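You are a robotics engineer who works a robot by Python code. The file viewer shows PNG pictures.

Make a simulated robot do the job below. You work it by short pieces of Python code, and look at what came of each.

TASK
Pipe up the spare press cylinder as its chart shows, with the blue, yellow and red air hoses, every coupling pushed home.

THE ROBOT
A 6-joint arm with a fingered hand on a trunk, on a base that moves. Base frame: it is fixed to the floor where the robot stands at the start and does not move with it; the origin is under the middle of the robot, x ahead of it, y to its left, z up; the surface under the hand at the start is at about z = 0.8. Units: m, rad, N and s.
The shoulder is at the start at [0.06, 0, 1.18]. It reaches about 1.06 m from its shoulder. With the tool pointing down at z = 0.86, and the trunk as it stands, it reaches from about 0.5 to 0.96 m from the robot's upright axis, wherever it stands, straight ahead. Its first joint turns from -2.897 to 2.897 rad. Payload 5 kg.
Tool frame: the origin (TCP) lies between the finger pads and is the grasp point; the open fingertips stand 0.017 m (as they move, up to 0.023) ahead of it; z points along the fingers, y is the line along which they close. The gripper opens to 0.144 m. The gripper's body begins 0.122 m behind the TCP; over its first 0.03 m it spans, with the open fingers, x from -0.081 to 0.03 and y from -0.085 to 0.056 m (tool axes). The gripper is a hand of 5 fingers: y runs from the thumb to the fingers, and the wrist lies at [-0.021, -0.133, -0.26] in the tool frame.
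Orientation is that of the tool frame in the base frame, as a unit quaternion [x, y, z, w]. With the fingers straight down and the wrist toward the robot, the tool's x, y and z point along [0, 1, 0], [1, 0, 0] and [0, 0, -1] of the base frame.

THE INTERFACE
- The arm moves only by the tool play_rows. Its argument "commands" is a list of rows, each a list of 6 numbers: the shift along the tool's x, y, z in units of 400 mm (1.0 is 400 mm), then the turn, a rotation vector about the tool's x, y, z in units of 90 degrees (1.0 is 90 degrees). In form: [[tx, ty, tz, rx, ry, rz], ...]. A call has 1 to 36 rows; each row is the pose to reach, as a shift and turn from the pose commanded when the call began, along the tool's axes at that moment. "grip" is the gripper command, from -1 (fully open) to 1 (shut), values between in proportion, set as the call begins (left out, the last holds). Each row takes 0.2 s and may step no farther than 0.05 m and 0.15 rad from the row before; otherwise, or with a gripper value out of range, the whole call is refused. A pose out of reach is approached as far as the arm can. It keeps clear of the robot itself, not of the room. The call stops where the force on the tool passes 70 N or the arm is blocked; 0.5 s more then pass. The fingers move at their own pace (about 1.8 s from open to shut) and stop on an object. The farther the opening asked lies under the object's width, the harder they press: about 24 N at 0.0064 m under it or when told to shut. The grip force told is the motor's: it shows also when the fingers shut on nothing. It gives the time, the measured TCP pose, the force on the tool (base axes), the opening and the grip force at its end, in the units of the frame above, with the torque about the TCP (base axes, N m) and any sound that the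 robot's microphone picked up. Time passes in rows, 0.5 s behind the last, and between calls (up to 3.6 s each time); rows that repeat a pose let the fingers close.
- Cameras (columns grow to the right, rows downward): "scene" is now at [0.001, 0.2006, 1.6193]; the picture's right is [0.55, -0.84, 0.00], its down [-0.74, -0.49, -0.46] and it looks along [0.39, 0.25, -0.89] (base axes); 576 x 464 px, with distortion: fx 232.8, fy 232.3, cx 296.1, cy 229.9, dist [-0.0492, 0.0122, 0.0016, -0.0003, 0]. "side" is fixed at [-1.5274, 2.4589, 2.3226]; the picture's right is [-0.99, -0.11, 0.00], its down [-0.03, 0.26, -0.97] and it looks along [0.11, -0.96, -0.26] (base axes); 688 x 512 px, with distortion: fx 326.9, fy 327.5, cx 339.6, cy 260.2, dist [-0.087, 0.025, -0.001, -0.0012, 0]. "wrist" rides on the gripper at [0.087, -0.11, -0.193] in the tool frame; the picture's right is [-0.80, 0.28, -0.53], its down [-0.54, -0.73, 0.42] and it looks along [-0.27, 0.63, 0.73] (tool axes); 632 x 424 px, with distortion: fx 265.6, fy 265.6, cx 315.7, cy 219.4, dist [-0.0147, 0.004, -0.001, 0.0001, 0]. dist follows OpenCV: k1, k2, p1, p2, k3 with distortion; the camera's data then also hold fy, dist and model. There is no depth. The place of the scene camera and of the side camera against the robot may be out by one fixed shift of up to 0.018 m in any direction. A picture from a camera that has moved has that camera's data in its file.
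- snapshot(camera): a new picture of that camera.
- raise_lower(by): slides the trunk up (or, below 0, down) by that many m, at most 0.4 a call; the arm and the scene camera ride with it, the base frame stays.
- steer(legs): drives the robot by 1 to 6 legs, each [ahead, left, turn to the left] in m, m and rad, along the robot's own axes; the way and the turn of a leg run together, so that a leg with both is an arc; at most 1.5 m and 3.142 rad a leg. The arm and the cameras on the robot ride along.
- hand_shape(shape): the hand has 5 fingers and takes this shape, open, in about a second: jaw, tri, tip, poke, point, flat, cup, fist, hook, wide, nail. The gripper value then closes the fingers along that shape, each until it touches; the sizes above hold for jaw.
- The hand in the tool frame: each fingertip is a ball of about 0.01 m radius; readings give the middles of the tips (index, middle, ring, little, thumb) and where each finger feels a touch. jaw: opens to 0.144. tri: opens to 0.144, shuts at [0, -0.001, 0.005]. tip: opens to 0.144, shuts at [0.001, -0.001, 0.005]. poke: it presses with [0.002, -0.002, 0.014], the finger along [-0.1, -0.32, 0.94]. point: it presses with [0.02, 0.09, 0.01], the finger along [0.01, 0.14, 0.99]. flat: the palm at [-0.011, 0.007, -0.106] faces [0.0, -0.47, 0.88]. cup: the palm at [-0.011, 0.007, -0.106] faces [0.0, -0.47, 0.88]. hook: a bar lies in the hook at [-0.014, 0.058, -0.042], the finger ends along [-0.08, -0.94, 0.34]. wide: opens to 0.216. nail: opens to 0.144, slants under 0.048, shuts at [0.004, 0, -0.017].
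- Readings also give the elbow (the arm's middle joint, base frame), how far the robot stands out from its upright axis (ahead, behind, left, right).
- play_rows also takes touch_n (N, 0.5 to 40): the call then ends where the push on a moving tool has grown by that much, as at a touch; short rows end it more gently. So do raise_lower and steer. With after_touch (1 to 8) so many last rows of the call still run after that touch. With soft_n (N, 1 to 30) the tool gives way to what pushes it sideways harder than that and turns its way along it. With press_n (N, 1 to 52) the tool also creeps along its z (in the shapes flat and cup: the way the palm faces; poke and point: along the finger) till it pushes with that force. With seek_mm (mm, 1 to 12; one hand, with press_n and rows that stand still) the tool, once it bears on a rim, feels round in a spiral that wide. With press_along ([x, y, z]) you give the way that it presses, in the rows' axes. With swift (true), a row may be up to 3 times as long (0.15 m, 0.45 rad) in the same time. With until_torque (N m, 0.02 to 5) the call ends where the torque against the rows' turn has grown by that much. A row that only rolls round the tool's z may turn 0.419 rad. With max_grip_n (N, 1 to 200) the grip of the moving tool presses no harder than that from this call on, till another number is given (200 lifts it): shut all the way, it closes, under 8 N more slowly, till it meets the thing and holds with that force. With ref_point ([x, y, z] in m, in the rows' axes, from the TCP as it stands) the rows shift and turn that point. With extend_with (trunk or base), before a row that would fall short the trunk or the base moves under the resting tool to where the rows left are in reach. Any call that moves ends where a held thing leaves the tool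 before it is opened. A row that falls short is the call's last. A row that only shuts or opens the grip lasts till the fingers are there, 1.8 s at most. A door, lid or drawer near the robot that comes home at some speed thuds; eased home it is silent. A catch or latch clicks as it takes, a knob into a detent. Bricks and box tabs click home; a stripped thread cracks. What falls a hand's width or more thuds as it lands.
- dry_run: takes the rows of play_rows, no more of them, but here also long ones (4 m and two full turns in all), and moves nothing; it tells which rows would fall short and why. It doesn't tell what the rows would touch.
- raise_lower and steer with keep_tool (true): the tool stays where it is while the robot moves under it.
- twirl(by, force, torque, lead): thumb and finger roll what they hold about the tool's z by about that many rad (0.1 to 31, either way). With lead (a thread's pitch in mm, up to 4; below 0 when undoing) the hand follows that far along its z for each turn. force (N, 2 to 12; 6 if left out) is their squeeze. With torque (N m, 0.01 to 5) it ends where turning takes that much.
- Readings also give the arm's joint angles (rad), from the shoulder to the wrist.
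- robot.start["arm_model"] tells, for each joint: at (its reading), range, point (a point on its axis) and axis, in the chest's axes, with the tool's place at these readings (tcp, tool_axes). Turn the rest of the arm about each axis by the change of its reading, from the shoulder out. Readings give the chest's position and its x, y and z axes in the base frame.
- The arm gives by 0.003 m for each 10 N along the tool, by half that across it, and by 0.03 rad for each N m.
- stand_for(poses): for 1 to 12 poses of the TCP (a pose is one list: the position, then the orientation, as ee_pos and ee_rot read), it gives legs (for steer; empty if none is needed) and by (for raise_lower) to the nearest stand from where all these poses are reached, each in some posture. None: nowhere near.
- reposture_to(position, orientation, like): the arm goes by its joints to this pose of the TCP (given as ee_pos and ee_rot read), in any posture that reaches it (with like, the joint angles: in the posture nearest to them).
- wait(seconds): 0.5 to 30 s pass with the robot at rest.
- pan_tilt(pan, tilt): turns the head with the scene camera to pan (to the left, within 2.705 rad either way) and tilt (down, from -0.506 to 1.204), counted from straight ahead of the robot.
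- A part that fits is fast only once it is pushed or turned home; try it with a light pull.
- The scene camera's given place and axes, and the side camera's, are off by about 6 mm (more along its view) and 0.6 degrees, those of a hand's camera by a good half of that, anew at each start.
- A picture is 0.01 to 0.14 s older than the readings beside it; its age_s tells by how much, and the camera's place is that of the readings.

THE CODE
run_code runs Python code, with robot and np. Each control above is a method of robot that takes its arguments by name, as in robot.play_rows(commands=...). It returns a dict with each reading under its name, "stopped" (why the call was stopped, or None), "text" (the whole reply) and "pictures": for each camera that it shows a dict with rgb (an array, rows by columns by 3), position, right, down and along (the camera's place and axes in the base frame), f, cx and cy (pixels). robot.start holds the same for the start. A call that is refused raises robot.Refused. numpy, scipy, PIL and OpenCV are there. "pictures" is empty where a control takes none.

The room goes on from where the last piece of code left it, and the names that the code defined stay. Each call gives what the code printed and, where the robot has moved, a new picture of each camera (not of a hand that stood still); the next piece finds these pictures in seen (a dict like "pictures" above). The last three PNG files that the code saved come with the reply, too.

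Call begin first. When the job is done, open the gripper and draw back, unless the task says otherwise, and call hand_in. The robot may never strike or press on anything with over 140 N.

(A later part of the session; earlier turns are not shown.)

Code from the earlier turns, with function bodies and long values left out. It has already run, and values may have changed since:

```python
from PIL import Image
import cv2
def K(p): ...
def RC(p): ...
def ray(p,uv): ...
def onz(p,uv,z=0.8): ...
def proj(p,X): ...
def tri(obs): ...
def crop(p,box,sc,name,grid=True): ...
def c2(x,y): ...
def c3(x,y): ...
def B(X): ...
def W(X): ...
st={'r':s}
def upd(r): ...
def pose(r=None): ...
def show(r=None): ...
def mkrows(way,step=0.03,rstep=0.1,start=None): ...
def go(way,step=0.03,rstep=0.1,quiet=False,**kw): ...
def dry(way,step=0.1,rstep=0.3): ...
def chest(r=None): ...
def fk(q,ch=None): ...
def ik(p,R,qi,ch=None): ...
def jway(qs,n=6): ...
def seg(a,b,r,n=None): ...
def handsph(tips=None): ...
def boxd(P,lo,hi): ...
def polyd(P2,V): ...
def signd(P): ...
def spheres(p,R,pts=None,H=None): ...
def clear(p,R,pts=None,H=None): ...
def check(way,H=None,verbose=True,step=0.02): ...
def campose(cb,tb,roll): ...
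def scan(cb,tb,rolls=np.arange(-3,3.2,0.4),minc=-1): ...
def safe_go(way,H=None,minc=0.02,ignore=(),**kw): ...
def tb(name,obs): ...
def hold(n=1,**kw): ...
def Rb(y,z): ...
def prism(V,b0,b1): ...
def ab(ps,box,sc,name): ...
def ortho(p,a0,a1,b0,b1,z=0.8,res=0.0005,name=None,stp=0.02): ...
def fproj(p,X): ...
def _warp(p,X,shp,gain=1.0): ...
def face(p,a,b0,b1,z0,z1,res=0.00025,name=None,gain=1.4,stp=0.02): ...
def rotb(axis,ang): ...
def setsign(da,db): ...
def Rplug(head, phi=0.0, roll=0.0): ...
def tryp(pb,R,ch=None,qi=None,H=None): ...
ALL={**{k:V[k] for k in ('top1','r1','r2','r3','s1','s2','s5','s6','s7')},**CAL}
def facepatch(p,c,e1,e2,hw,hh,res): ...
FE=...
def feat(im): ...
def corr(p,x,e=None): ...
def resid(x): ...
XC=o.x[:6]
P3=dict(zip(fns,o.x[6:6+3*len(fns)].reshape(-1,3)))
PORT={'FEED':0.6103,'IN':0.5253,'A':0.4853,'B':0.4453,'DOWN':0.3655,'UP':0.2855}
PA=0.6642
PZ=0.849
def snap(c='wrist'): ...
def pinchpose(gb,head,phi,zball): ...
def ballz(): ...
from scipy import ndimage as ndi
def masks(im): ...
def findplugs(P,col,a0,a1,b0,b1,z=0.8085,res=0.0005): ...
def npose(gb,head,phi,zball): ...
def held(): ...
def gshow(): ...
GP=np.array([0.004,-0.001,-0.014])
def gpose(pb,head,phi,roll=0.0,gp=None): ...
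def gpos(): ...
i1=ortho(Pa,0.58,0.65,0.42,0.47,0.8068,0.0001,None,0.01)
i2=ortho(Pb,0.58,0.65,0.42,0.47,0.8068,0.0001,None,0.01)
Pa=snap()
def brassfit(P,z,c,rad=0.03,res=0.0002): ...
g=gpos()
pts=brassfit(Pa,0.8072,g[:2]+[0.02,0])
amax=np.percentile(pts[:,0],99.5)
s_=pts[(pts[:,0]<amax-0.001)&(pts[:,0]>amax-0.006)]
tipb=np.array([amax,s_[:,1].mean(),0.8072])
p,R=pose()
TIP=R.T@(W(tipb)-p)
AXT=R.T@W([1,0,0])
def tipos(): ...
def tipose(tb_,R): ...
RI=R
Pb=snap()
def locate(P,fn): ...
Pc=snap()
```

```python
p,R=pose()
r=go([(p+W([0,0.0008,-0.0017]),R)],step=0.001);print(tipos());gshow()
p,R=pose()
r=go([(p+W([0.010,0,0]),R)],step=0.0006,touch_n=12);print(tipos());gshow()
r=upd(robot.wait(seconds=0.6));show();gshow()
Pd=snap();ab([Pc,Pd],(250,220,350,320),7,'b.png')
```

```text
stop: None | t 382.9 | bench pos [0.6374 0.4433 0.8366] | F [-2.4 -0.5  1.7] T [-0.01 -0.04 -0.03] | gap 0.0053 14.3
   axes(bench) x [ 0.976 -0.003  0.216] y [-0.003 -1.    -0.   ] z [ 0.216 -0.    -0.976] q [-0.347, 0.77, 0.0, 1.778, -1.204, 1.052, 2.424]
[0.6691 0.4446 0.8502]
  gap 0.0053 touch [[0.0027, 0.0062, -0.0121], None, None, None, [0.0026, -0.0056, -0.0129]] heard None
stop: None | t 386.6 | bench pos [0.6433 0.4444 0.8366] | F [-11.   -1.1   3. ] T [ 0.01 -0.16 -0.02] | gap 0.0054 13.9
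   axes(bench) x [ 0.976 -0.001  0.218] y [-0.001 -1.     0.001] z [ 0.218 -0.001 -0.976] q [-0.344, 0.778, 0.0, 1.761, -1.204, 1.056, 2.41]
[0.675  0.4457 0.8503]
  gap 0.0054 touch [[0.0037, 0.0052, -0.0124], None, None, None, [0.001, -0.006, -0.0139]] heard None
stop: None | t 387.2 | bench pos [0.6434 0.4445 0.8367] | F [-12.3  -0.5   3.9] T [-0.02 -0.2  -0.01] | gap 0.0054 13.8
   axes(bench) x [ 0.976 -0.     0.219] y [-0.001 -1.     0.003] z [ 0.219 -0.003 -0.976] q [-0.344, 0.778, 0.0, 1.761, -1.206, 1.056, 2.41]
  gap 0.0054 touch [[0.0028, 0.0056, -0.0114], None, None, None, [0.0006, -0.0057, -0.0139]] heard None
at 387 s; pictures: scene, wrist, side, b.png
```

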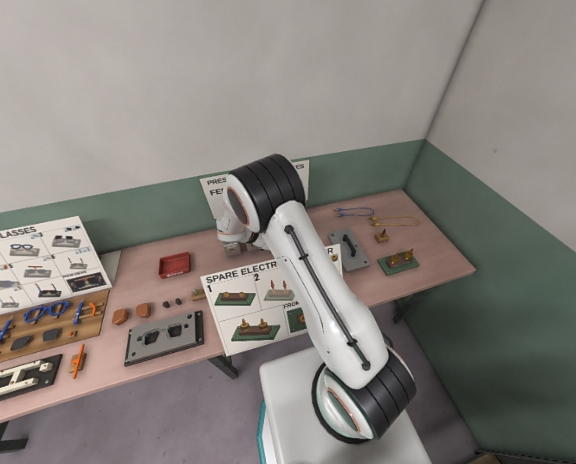

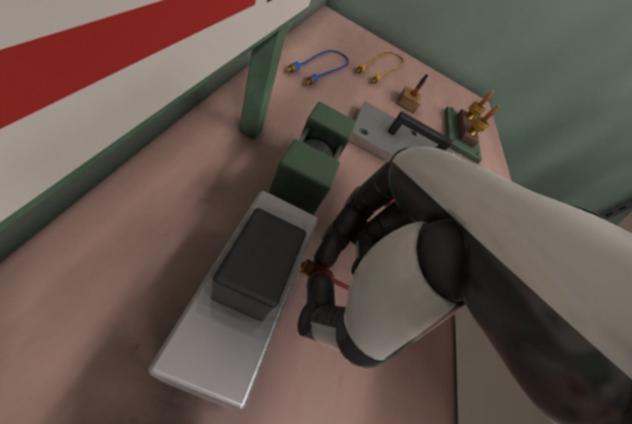

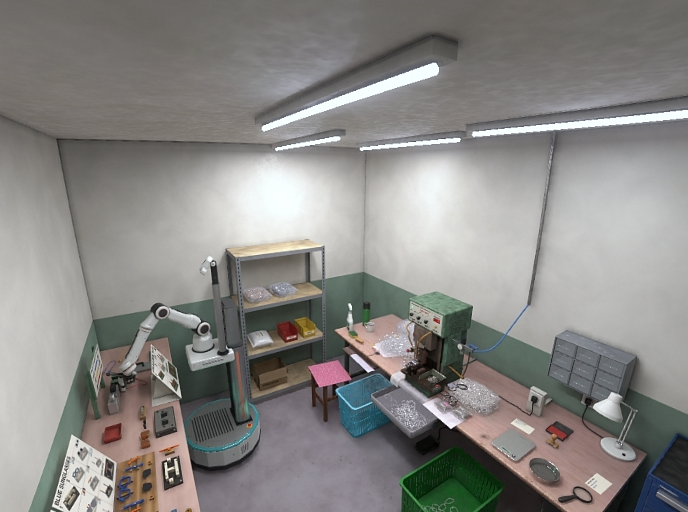

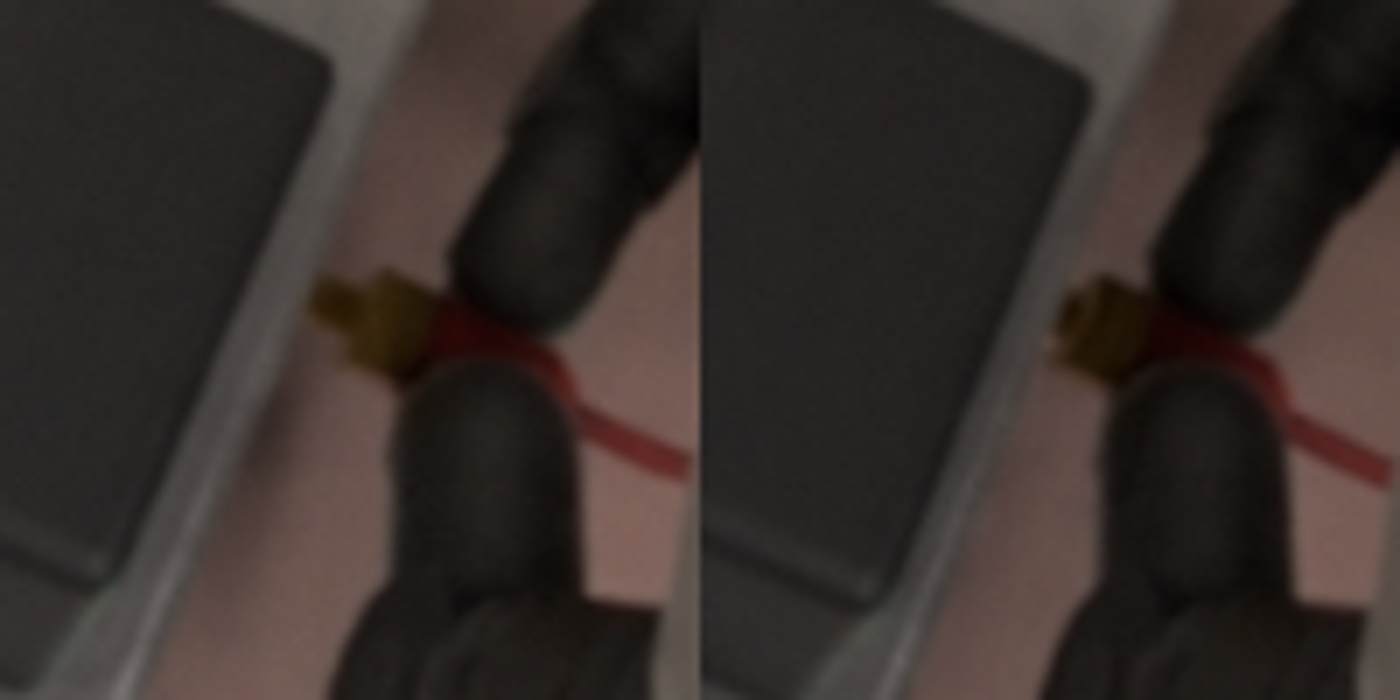

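```python
r=hold(3,grip=1,max_grip_n=20);show();gshow()
for i in range(4):
    p,R=pose()
    r=go([(p+W([0.002,0,0]),R)],step=0.0005,quiet=True);print(tipos(),B(r['wrist_force']).round(1),r['stopped']);gshow()
    if r.get('heard') or B(r['wrist_force'])[0]<-22 or not held(): break
Pe=snap();ab([Pd,Pe],(250,220,350,320),7,'b.png')
```

```text
stop: None | t 387.9 | bench pos [0.6433 0.4444 0.8365] | F [-11.7   0.3   2.3] T [ 0.01 -0.17 -0.02] | gap 0.0056 20.0
   axes(bench) x [0.976 0.004 0.219] y [ 0.003 -1.     0.004] z [ 0.219 -0.003 -0.976] q [-0.344, 0.778, 0.0, 1.761, -1.206, 1.056, 2.412]
  gap 0.0056 touch [[0.0029, 0.0048, -0.0111], None, None, None, [0.0005, -0.006, -0.0135]] heard None
[0.6744 0.4458 0.8494] [-14.5  -2.4   4.1] None
  gap 0.006 touch [[0.003, 0.005, -0.012], None, None, None, [0.0009, -0.0065, -0.0142]] heard None
[0.6762 0.4447 0.8506] [-17.9  -2.1   5.2] None
  gap 0.0057 touch [[0.0041, 0.0055, -0.0121], None, None, None, [-0.0003, -0.0055, -0.0145]] heard None
[0.6785 0.445  0.8506] [-19.9  -1.6   6.4] None
  gap 0.0056 touch [[0.0037, 0.0059, -0.0119], None, None, None, [-0.0004, -0.0062, -0.0139]] heard None
[0.6791 0.4442 0.8499] [-22.2  -0.5   5.8] None
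  gap 0.0056 touch [[0.0044, 0.0062, -0.0129], None, None, None, [-0.002, -0.0057, -0.0135]] heard None
at 392 s; pictures: scene, wrist, side, b.png
```

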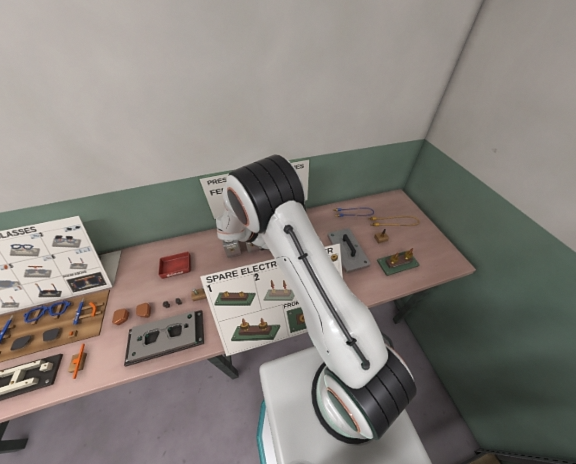

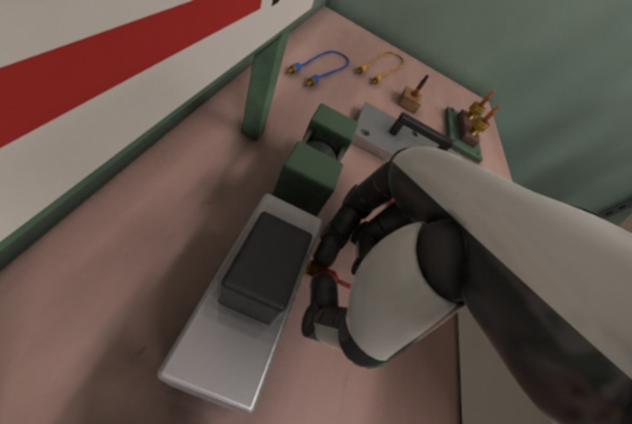

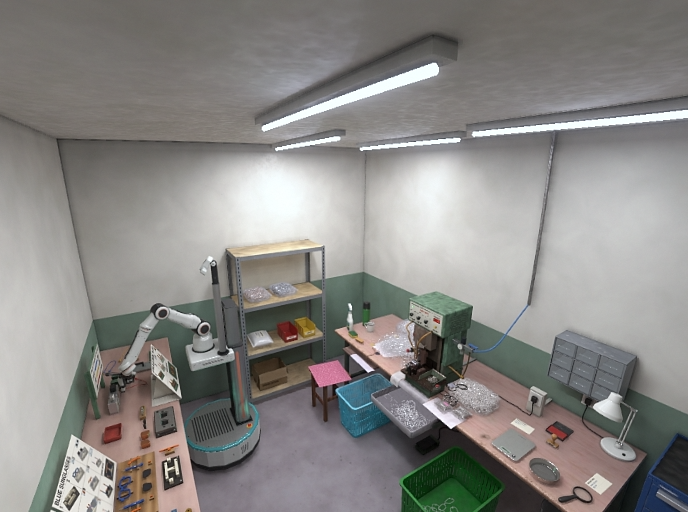

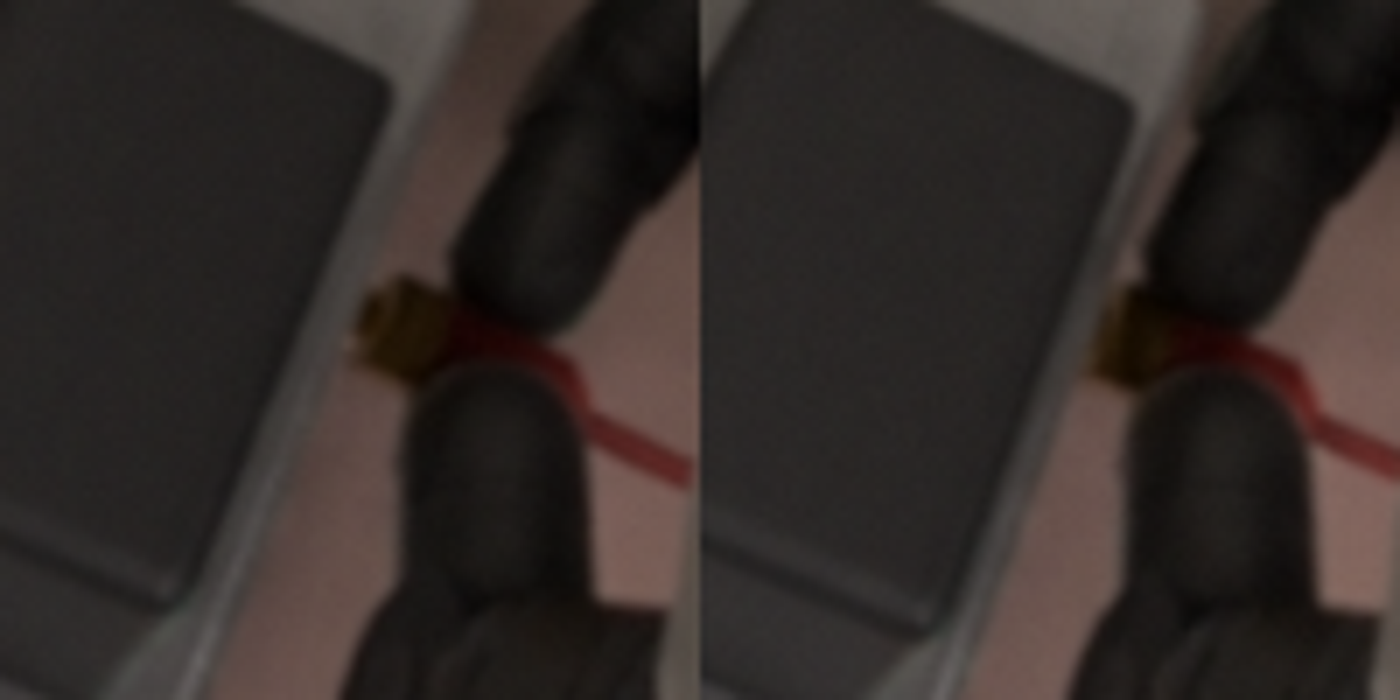

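```python
ims=[ortho(P_,0.625,0.68,0.425,0.465,0.849,0.0001,None,0.005) for P_ in (Pb,Pc,Pd,Pe)]
Image.fromarray(np.clip(np.concatenate([np.array(i) for i in ims],1)*1.6,0,255).astype(np.uint8)).save('a.png')
for P_ in (Pb,Pc,Pd,Pe): print(B(P_['position']),locate(P_,'knob'))
print(st['r']['text'])
```

```text
[0.6655 0.5528 1.0417] (array([-0.0004,  0.0012,  0.    ]), 0.93)
[0.6833 0.5511 1.0423] (array([ 0.0019, -0.0003,  0.    ]), 0.87)
[0.6876 0.5527 1.0427] (array([ 0.0013, -0.0003,  0.    ]), 0.83)
[0.6921 0.5522 1.0415] (array([ 0.001 ,  0.0003, -0.    ]), 0.8)
time: 392.1
ee_pos: [0.2426, 0.7461, 0.8362]
ee_rot: [0.942, 0.318, 0.105, -0.035]
wrist_force: [-17.3, -14.0, 5.8]
ft_torque: [0.24, -0.26, -0.12]
finger_gap: 0.0056
finger_force: 20.4
shape: nail
fingertips: [[0.0052, 0.012, -0.0159], [-0.0122, -0.0029, -0.0827], [-0.0346, -0.0059, -0.0927], [-0.0526, -0.0082, -0.1002], [-0.0014, -0.0134, -0.0183]]
touch: [[0.0044, 0.0062, -0.0129], -, -, -, [-0.002, -0.0057, -0.0135]]
joint angles: [-0.34, 0.791, 0.0, 1.74, -1.201, 1.065, 2.4]
elbow: [-0.043, 0.5826, 1.4]
joints allow a turn about the tool's z of: [1.92, -1.222]
trunk travel left (down, up): [-0.587, 0.003]
robot x, y, heading: [-0.2408, 0.3067, 0.661]
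stands out: [0.709, 0.319, 0.319, 0.319]
chest position: [-0.242, 0.3089, 1.1769]
chest axes: [[0.7893, 0.614, 0.0005], [-0.614, 0.7893, -0.0008], [-0.0009, 0.0004, 1.0]]
head pan, tilt: [-0.3, 0.85]
at 392 s; pictures: a.png
```

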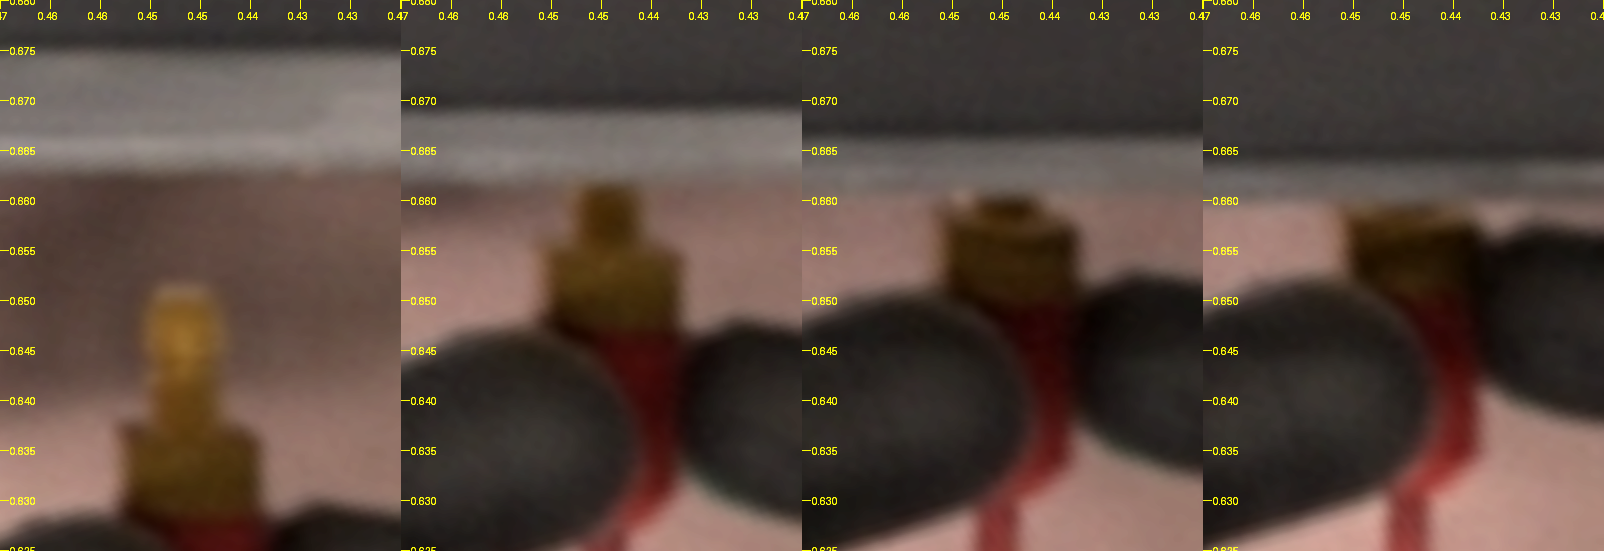

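```python
def mom(port):
    r=st['r'];p,R=pose();F=B(r['wrist_force']);T=B(r['ft_torque']);rb=np.array([PA+0.004,PORT[port],PZ])-B(p)
    M=T-np.cross(rb,F);print('  tip',tipos(),'F',F.round(1),'M',M.round(3),'gap',r['finger_gap'],'heard',r.get('heard'),r['stopped'],np.array(r['fingertips'])[[0,4]].ravel());return F,M
def nudge(db,n=2,tail=3,**kw):
    p,R=pose();d=R.T@W(db)/0.4
    rows=[[float(x) for x in d*min(1,(i+1)/n)]+[0,0,0] for i in range(n+tail)]
    return upd(robot.play_rows(commands=rows,**kw))
mom('B')
nudge([0,0.0012,0.0005]);mom('B')
nudge([0,0.0008,0.0005]);mom('B')
Pf=snap()
ims=[ortho(P_,0.625,0.68,0.425,0.465,0.849,0.0001,None,0.005) for P_ in (Pe,Pf)]
Image.fromarray(np.clip(np.concatenate([np.array(i) for i in ims],1)*1.6,0,255).astype(np.uint8)).save('a.png')
```

```text
tip [0.6791 0.4442 0.8499] F [-22.2  -0.5   5.8] M [ 0.012  0.053 -0.159] gap 0.0056 heard None None [ 0.0052  0.012  -0.0159 -0.0014 -0.0134 -0.0183]
  tip [0.6793 0.4443 0.8503] F [-21.8  -0.5   4. ] M [-0.     0.077 -0.138] gap 0.0053 heard None None [ 0.0052  0.012  -0.0159 -0.0014 -0.0134 -0.0183]
  tip [0.6799 0.4447 0.8511] F [-19.1  -4.3   3.6] M [-0.012  0.007 -0.047] gap 0.005 heard None None [ 0.0052  0.012  -0.0159 -0.0014 -0.0134 -0.0183]
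at 394 s; pictures: scene, wrist, side, a.png
```

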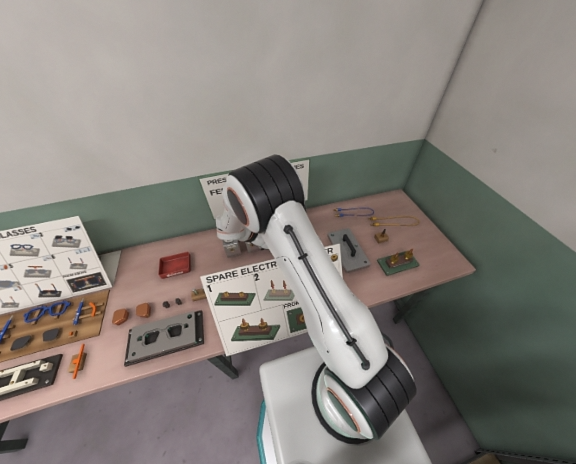

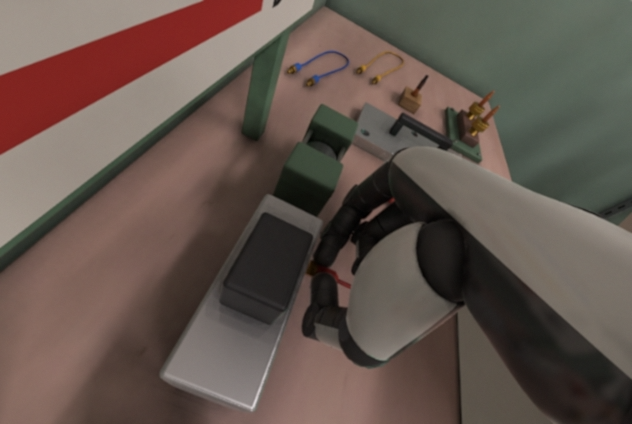

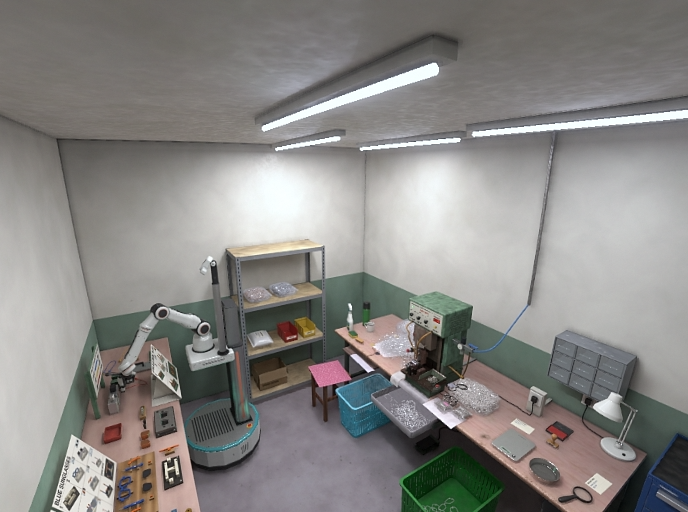

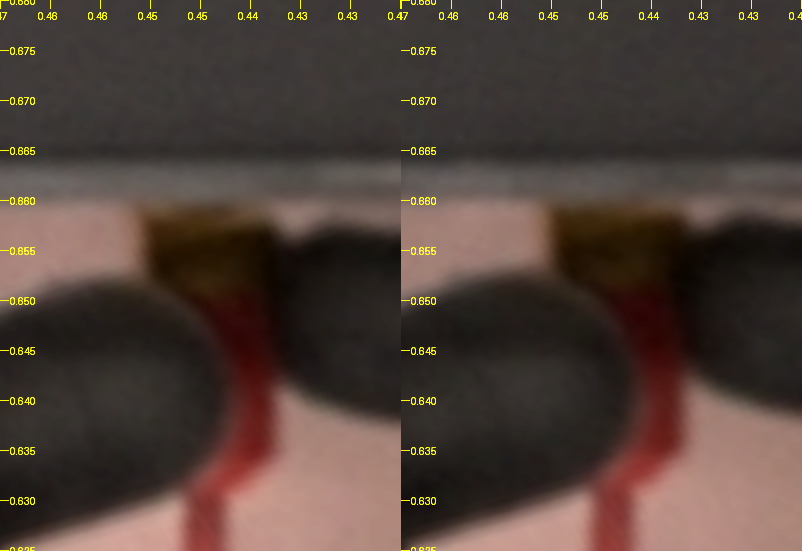

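```python
F,M=mom('B')
for i in range(7):
    db=np.clip(-M[2]*0.012,-0.001,0.001);dz=np.clip(M[1]*0.012,-0.001,0.001)
    da=0.001 if (abs(M[2])<0.06 and abs(M[1])<0.06) else 0.0003
    r=nudge([da,db,dz]);F,M=mom('B')
    if r.get('heard') or F[0]<-28 or not held(): break
Pg=snap()
ims=[ortho(P_,0.625,0.68,0.425,0.465,0.849,0.0001,None,0.005) for P_ in (Pf,Pg)]
Image.fromarray(np.clip(np.concatenate([np.array(i) for i in ims],1)*1.6,0,255).astype(np.uint8)).save('a.png')
```

```text
tip [0.6799 0.4447 0.8511] F [-19.1  -4.3   3.6] M [-0.012  0.007 -0.047] gap 0.005 heard None None [ 0.0052  0.012  -0.0159 -0.0014 -0.0134 -0.0183]
  tip [0.6807 0.4461 0.8514] F [-19.3  -4.9   3.9] M [ 0.021  0.02  -0.032] gap 0.0049 heard None None [ 0.0056  0.0125 -0.0161 -0.0014 -0.0134 -0.0183]
  tip [0.6832 0.4459 0.851 ] F [-13.5  -5.7   3.7] M [ 0.008  0.009 -0.022] gap 0.0046 heard snap None [ 0.0056  0.0125 -0.0161 -0.0004 -0.0127 -0.0183]
at 397 s; pictures: scene, wrist, side, a.png
```

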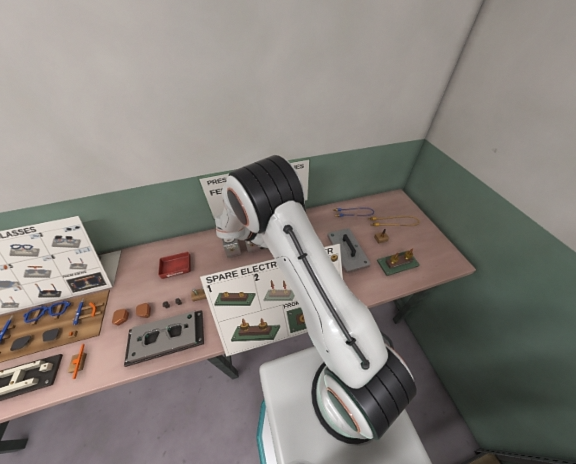

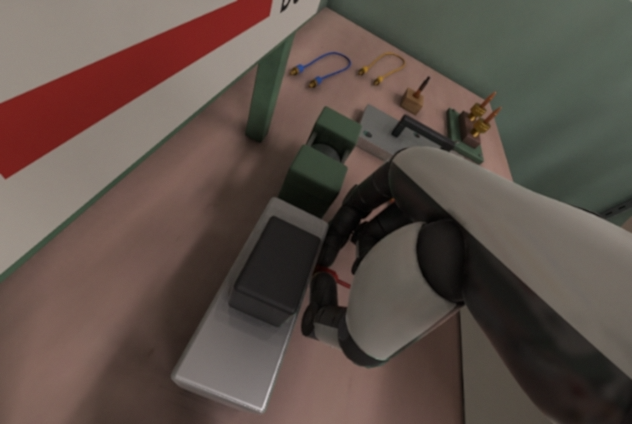

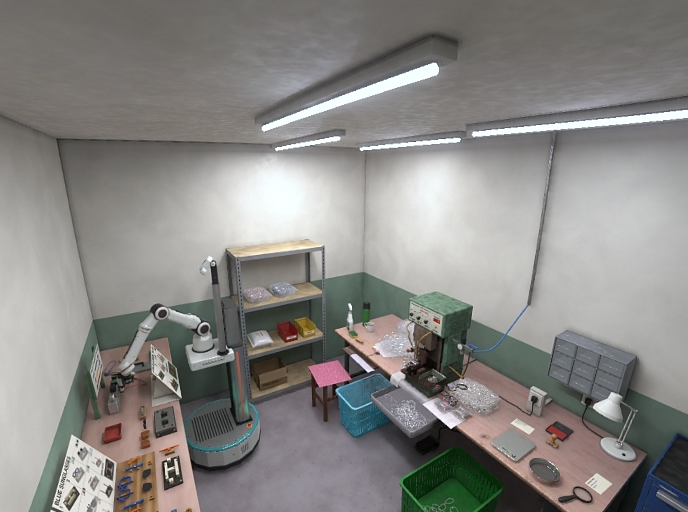

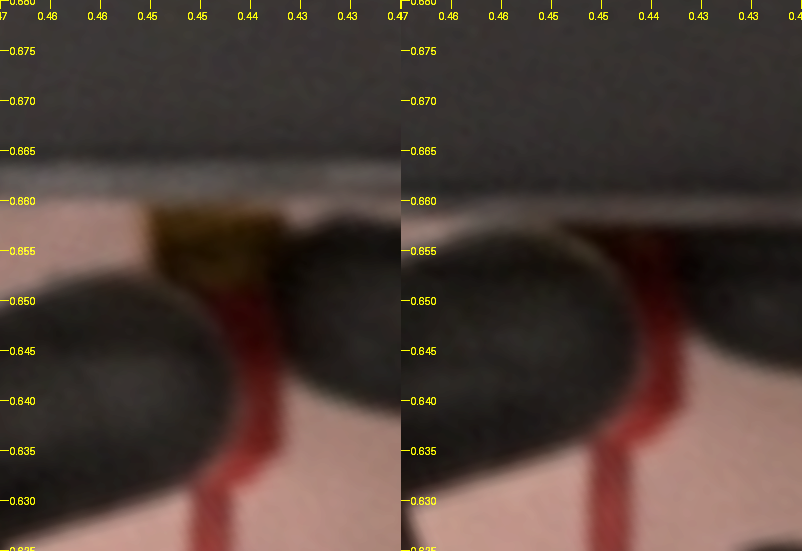

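```python
def pulltest(port,target=3.5):
    F,M=mom(port)
    for i in range(8):
        da=np.clip((F[0]-target)*0.0005,-0.003,-0.0005)
        nudge([da,np.clip(F[1]*0.0002,-0.001,0.001),np.clip(F[2]*0.0002,-0.001,0.001)]);F,M=mom(port)
        if F[0]>target-0.7: break
    P_=snap()
    nudge([F[0]*0.0004,0,0]);mom(port)
    return P_
Ph=pulltest('B')
r=hold(4,grip=0.68);show();gshow()
p,R=pose()
go([(p+W([-0.003,0,0.025]),R),(p+W([-0.04,0,0.05]),R)],step=0.006,touch_n=5)
Pi=snap()
ims=[ortho(P_,0.615,0.68,0.425,0.465,0.849,0.0001,None,0.005) for P_ in (Pg,Ph,Pi)]
Image.fromarray(np.clip(np.concatenate([np.array(i) for i in ims],1)*1.6,0,255).astype(np.uint8)).save('a.png')
```

```text
tip [0.6832 0.4459 0.851 ] F [-13.5  -5.7   3.7] M [ 0.008  0.009 -0.022] gap 0.0046 heard snap None [ 0.0056  0.0125 -0.0161 -0.0004 -0.0127 -0.0183]
  tip [0.6825 0.446  0.851 ] F [-6.8 -5.7  3.3] M [ 0.005  0.004 -0.025] gap 0.0045 heard None None [ 0.0056  0.0125 -0.0161  0.0008 -0.0131 -0.0185]
  tip [0.6836 0.4464 0.853 ] F [-1.3 -2.4  0.7] M [-0.028  0.002 -0.04 ] gap 0.0044 heard None None [ 0.0059  0.0122 -0.0149  0.0009 -0.0148 -0.018 ]
  tip [0.6831 0.4465 0.8531] F [ 4.4 -2.4  1. ] M [ 0.035  0.018 -0.018] gap 0.0044 heard None None [ 0.0055  0.0123 -0.0148  0.0009 -0.0148 -0.018 ]
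  tip [0.6832 0.4463 0.8529] F [ 0.7 -3.   1.3] M [-0.026  0.037 -0.049] gap 0.0045 heard None None [ 0.0057  0.0127 -0.0155  0.0009 -0.0148 -0.018 ]
stop: None | t 402.8 | bench pos [0.6506 0.4466 0.8381] | F [1.2 0.6 0.2] T [0.01 0.02 0.05] | gap 0.0244 0.1
   axes(bench) x [0.976 0.003 0.216] y [ 0.003 -1.     0.   ] z [ 0.216  0.    -0.976] q [-0.342, 0.785, 0.0, 1.738, -1.199, 1.065, 2.389]
  gap 0.0244 touch None heard None
stop: None | t 406.0 | bench pos [0.6109 0.4457 0.8893] | F [-0.1 -0.3  0.5] T [ 0.   -0.01  0.  ] | gap 0.0242 0.0
   axes(bench) x [0.976 0.004 0.218] y [ 0.004 -1.     0.001] z [ 0.218 -0.    -0.976] q [-0.368, 0.611, 0.0, 1.895, -1.185, 1.091, 2.377]
at 406 s; pictures: scene, wrist, side, a.png
```

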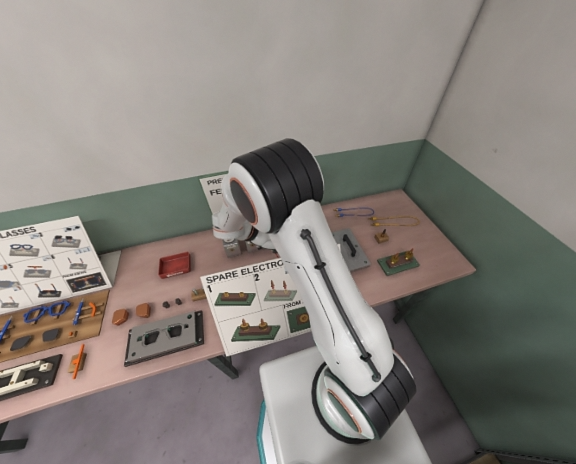

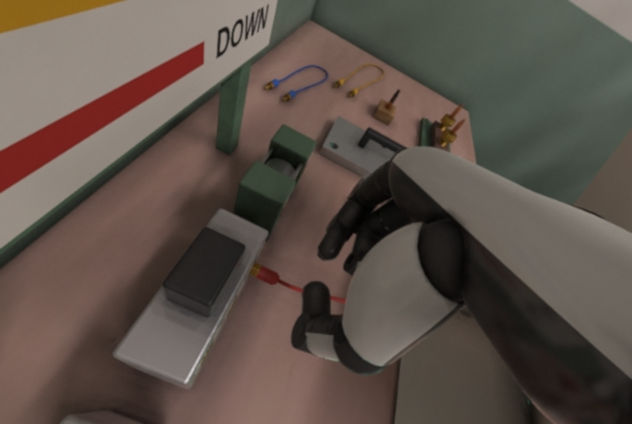

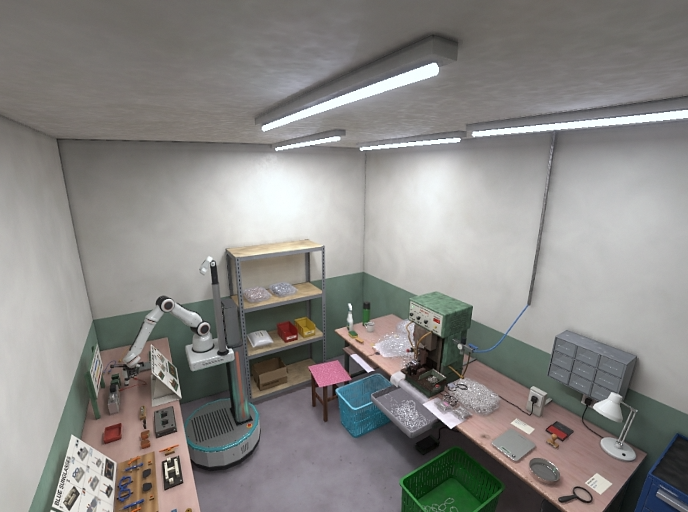

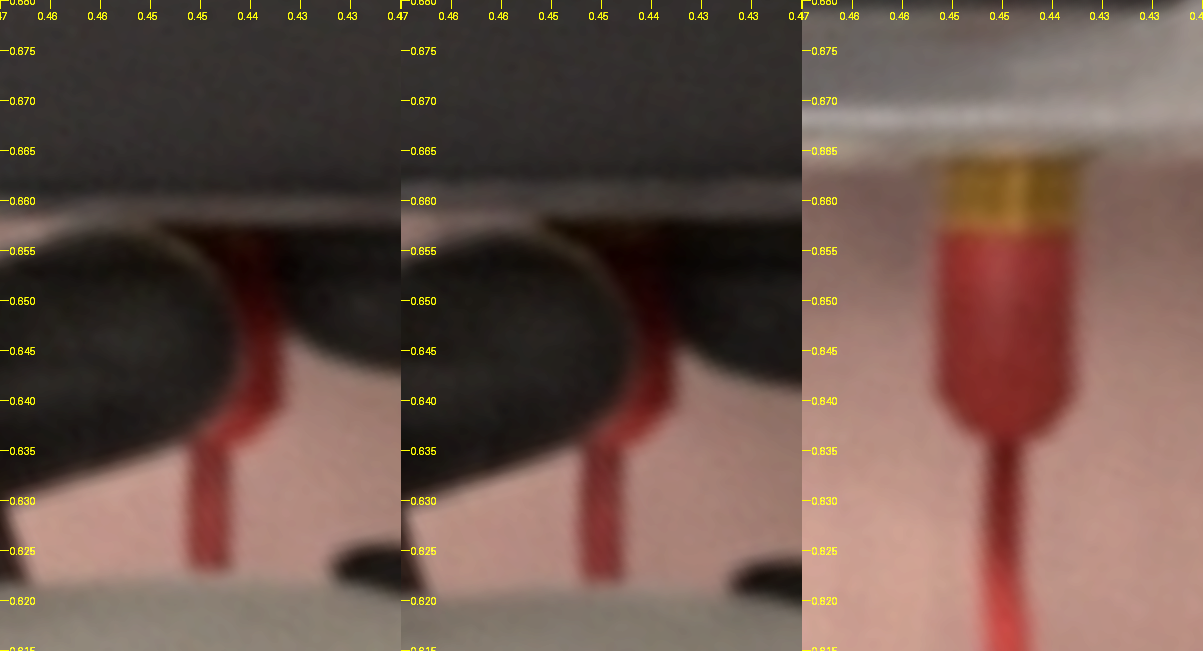

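```python
def U2(h): return np.array([np.cos(h),np.sin(h)])
def hoverpose(c,hd,phi=0.22,back=0.035,z=0.86):
    g=np.array(c)-back*U2(hd);return gpose([g[0],g[1],z],hd,phi)
safe_go([gpose([0.60,0.33,0.91],-0.5,0.2),hoverpose((0.563,0.273),-0.8)],step=0.02)
P=snap();pl=findplugs(P,'red',0.48,0.66,0.19,0.36,z=0.8072);print(pl)
ortho(P,0.50,0.62,0.22,0.36,0.8072,0.00015,'a.png',0.01)
```

```text
min clear {'sign': 0.066, 'chart': 0.034, 'legR': 0.139, 'bench': 0.051, 'wall': 0.136, 'ribR': 0.005, 'ribL': 0.106, 'foot': 0.067, 'units': 0.047, 'knob': 0.051, 'gauge': 0.104, 'plate': 0.085, 'handle': 0.103} ikerr 0.0 q end [-0.1   0.73  0.    1.83 -0.97  1.3   2.61]
NOT MOVED every row is in reach
fingertips at the last pose, as now bent (base frame): [[0.242, 0.542, 0.861], [0.218, 0.573, 0.907], [0.195, 0.581, 0.914], [0.178, 0.586, 0.919], [0.247, 0.587, 0.862]]
[]
at 406 s; pictures: scene, wrist, side, a.png
```

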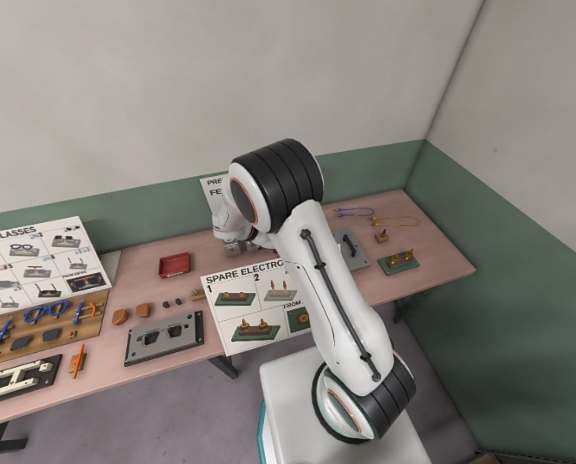

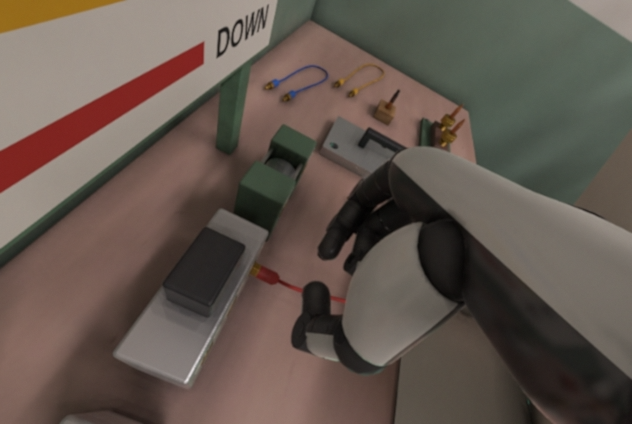

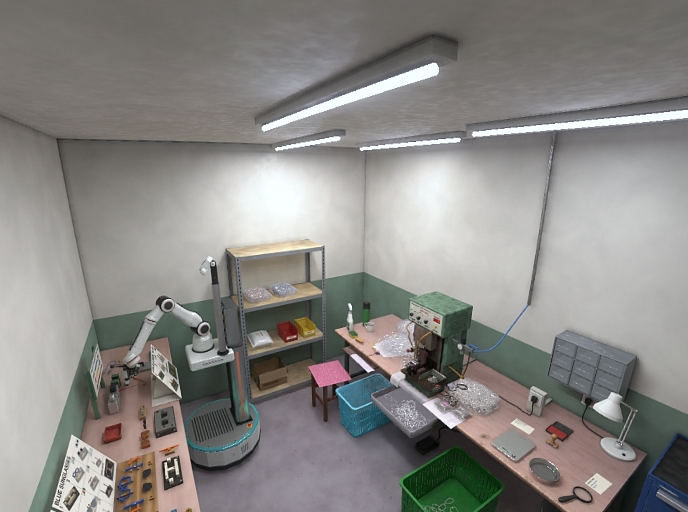

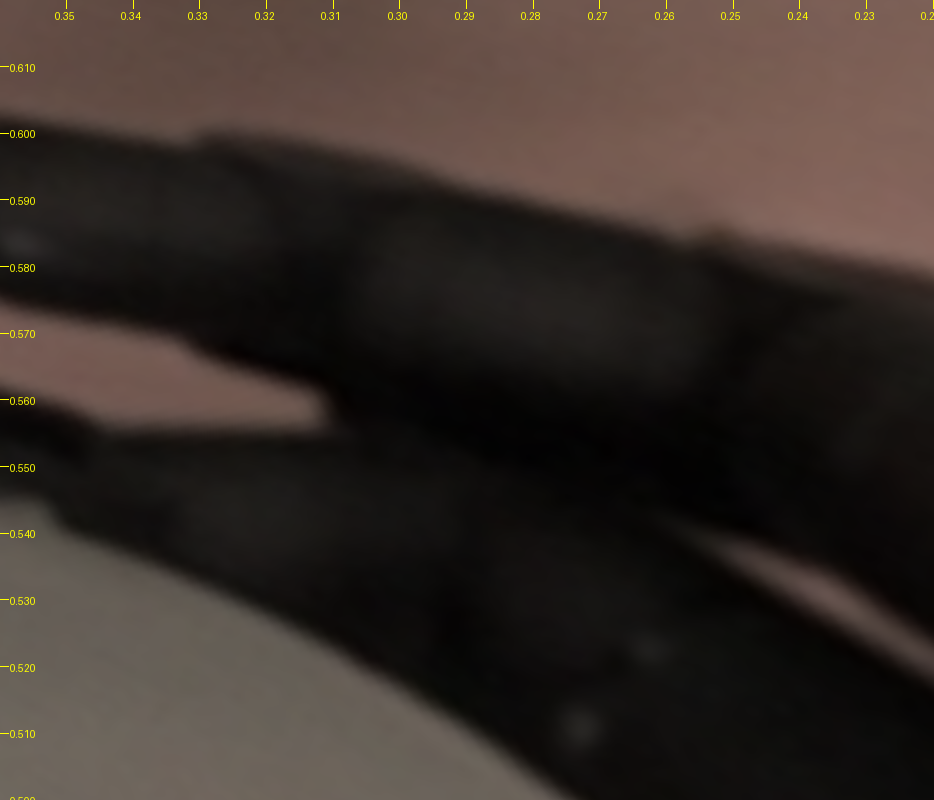

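```python
safe_go([gpose([0.60,0.32,0.90],-0.5,0.15),hoverpose((0.563,0.273),-0.8,0.1,0.025,0.85)],step=0.02,minc=0.012)
P=snap();pl=findplugs(P,'red',0.48,0.66,0.19,0.36,z=0.8072);print(pl)
ortho(P,0.50,0.62,0.22,0.36,0.8072,0.00015,'a.png',0.01)
```

```text
min clear {'sign': 0.077, 'chart': 0.025, 'legR': 0.104, 'bench': 0.041, 'wall': 0.127, 'ribR': 0.022, 'ribL': 0.107, 'foot': 0.065, 'units': 0.046, 'knob': 0.051, 'gauge': 0.105, 'plate': 0.071, 'handle': 0.091} ikerr 0.0 q end [-0.05  0.78  0.    1.74 -0.91  1.35  2.42]
stop: None | t 408.6 | bench pos [0.5421 0.2933 0.8353] | F [-0.1 -0.2  0.1] T [ 0.04 -0.   -0.01] | gap 0.0242 0.1
   axes(bench) x [ 0.693 -0.714  0.098] y [-0.718 -0.696  0.001] z [ 0.068 -0.071 -0.995] q [-0.044, 0.778, 0.0, 1.737, -0.906, 1.354, 2.417]
[(array([0.5633, 0.2735]), -0.7892559480917906, 243)]
at 409 s; pictures: scene, wrist, side, a.png
```

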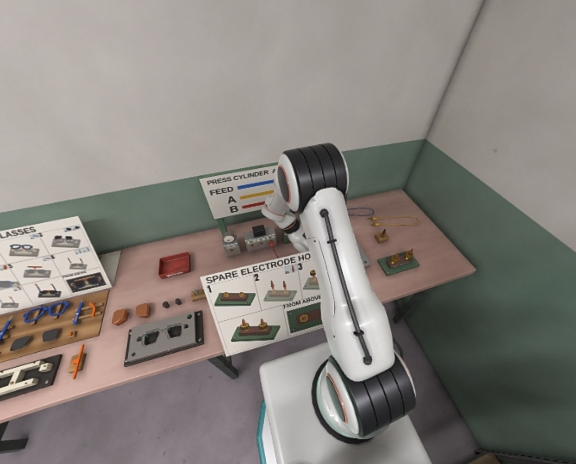

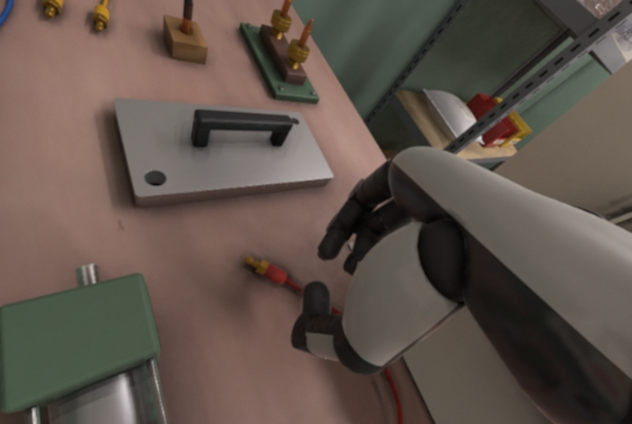

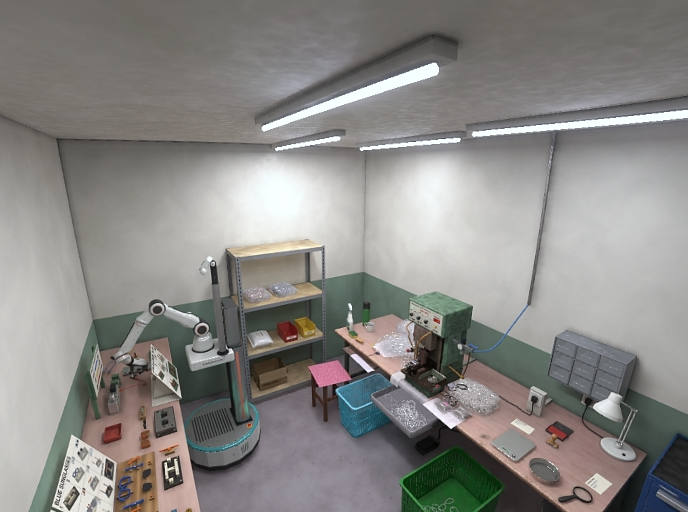

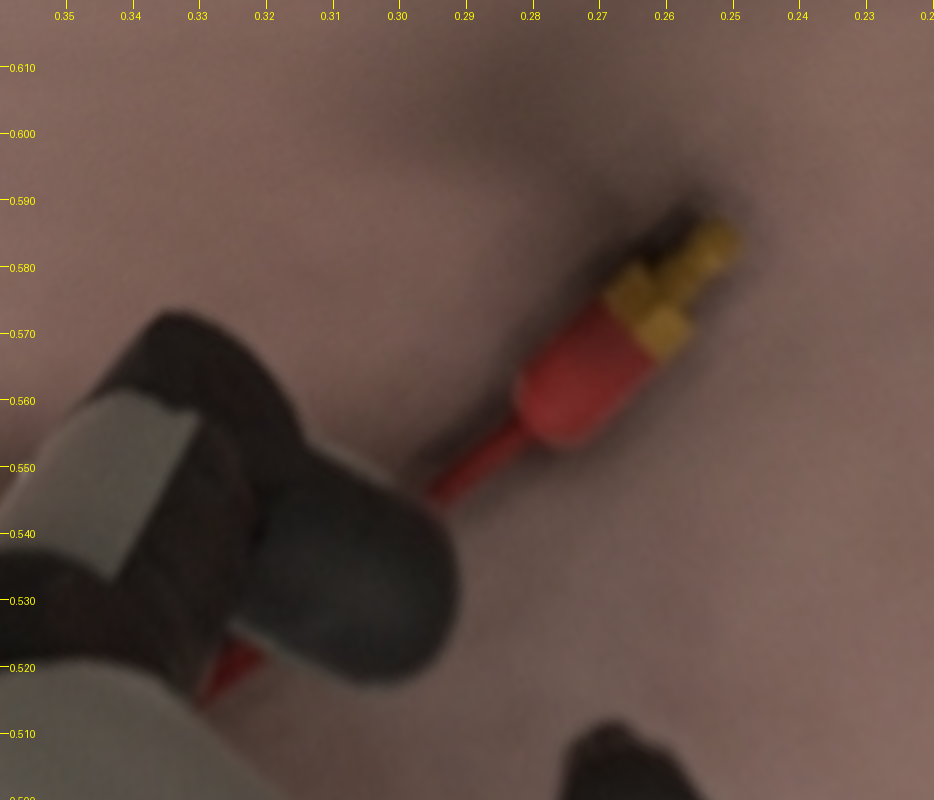

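```python
def grasp(c,hd,phi=0.22,z0=0.801,minc=-0.002):
    r=safe_go([gpose([c[0],c[1],z0+0.035],hd,phi)],step=0.015,minc=0.005)
    if r is None: return False
    mn,_,_=check([gpose([c[0],c[1],z0+0.008],hd,phi)])
    go([gpose([c[0],c[1],z0+0.022],hd,phi)],step=0.005,quiet=True)
    r=go([gpose([c[0],c[1],z0+0.013],hd,phi)],step=0.003,touch_n=4,quiet=True);print(' pre',gpos(),r['stopped'])
    if r['stopped']: return False
    r=hold(10,press_n=3,press_along=[float(x) for x in pose()[1].T@[0,0,-1]]);print(' down',gpos(),r.get('touch'),B(r['wrist_force']))
    if gpos()[2]>z0+0.0125: return False
    r=hold(10,grip=1,max_grip_n=5,press_n=3,press_along=[float(x) for x in pose()[1].T@[0,0,-1]]);print(' shut',gpos(),B(r['wrist_force']));gshow()
    return held()
def measure(hd,z=0.8075,rad=0.03):
    global TIP
    P=snap();g=gpos();u=U2(hd);n=np.array([-u[1],u[0]]);pts=brassfit(P,z,g[:2]+0.02*u,rad)
    al=(pts-g[:2])@u;la=(pts-g[:2])@n;am=np.percentile(al,99.5);s_=(al<am-0.001)&(al>am-0.006)
    t=g[:2]+am*u+la[s_].mean()*n;p,R=pose();TIP=R.T@(W([t[0],t[1],z])-p)
    print(' tip ahead',round(am,4),'side',round(la[s_].mean(),4),'TIP',TIP);return P
c,hd,_=pl[0]
if grasp(c,hd):
    hold(4,grip=1,max_grip_n=10);gshow()
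    Pa=measure(hd)
    p,R=pose();go([(p+W([0,0,0.03]),R)],step=0.006);gshow()
    Pb=snap();ab([Pa,Pb],(250,220,350,320),7,'a.png')
```

```text
min clear {'sign': 0.085, 'chart': 0.056, 'legR': 0.099, 'bench': 0.027, 'ribR': 0.025, 'foot': 0.054, 'units': 0.053, 'knob': 0.11, 'plate': 0.05, 'handle': 0.074} ikerr 0.0 q end [-0.05  0.82  0.    1.74 -1.    1.28  2.59]
stop: None | t 409.6 | bench pos [0.5637 0.2718 0.8193] | F [-0.5  0.1  0.7] T [-0.02  0.01 -0.02] | gap 0.0242 0.0
   axes(bench) x [ 0.684 -0.698  0.213] y [-0.714 -0.7   -0.003] z [ 0.151 -0.15  -0.977] q [-0.045, 0.822, 0.0, 1.731, -0.993, 1.281, 2.576]
min clear {'sign': 0.086, 'chart': 0.055, 'legR': 0.087, 'bench': 0.0, 'ribR': 0.029, 'foot': 0.034, 'units': 0.052, 'knob': 0.095, 'plate': 0.034, 'handle': 0.073} ikerr 0.0 q end [-0.05  0.88  0.    1.72 -1.    1.24  2.63]
 pre [0.563  0.2747 0.8145] None
 down [0.5635 0.2752 0.8077] [None, None, None, None, [-0.0024, -0.0139, -0.0077]] [-0.2249  1.183   2.6   ]
 shut [0.5631 0.2739 0.8076] [1.6101 0.7794 3.1   ]
  gap 0.009 touch [[0.0041, 0.0048, -0.0126], None, None, None, [0.0017, -0.0084, -0.0144]] heard None
  gap 0.0073 touch [[0.0032, 0.0058, -0.014], None, None, None, [0.0023, -0.0075, -0.0156]] heard None
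 tip ahead 0.0314 side 0.004 TIP [ 0.0346 -0.0048 -0.0066]
stop: None | t 418.6 | bench pos [0.564  0.2741 0.822 ] | F [ 0.  -0.8  0.2] T [-0.03  0.03  0.01] | gap 0.0073 4.1
   axes(bench) x [ 0.691 -0.687  0.225] y [-0.706 -0.709  0.002] z [ 0.158 -0.16  -0.974] q [-0.054, 0.819, 0.0, 1.735, -1.007, 1.283, 2.59]
  gap 0.0073 touch [[0.0038, 0.0057, -0.0142], None, None, None, [0.0029, -0.0075, -0.0143]] heard None
at 419 s; pictures: scene, wrist, side, a.png
```

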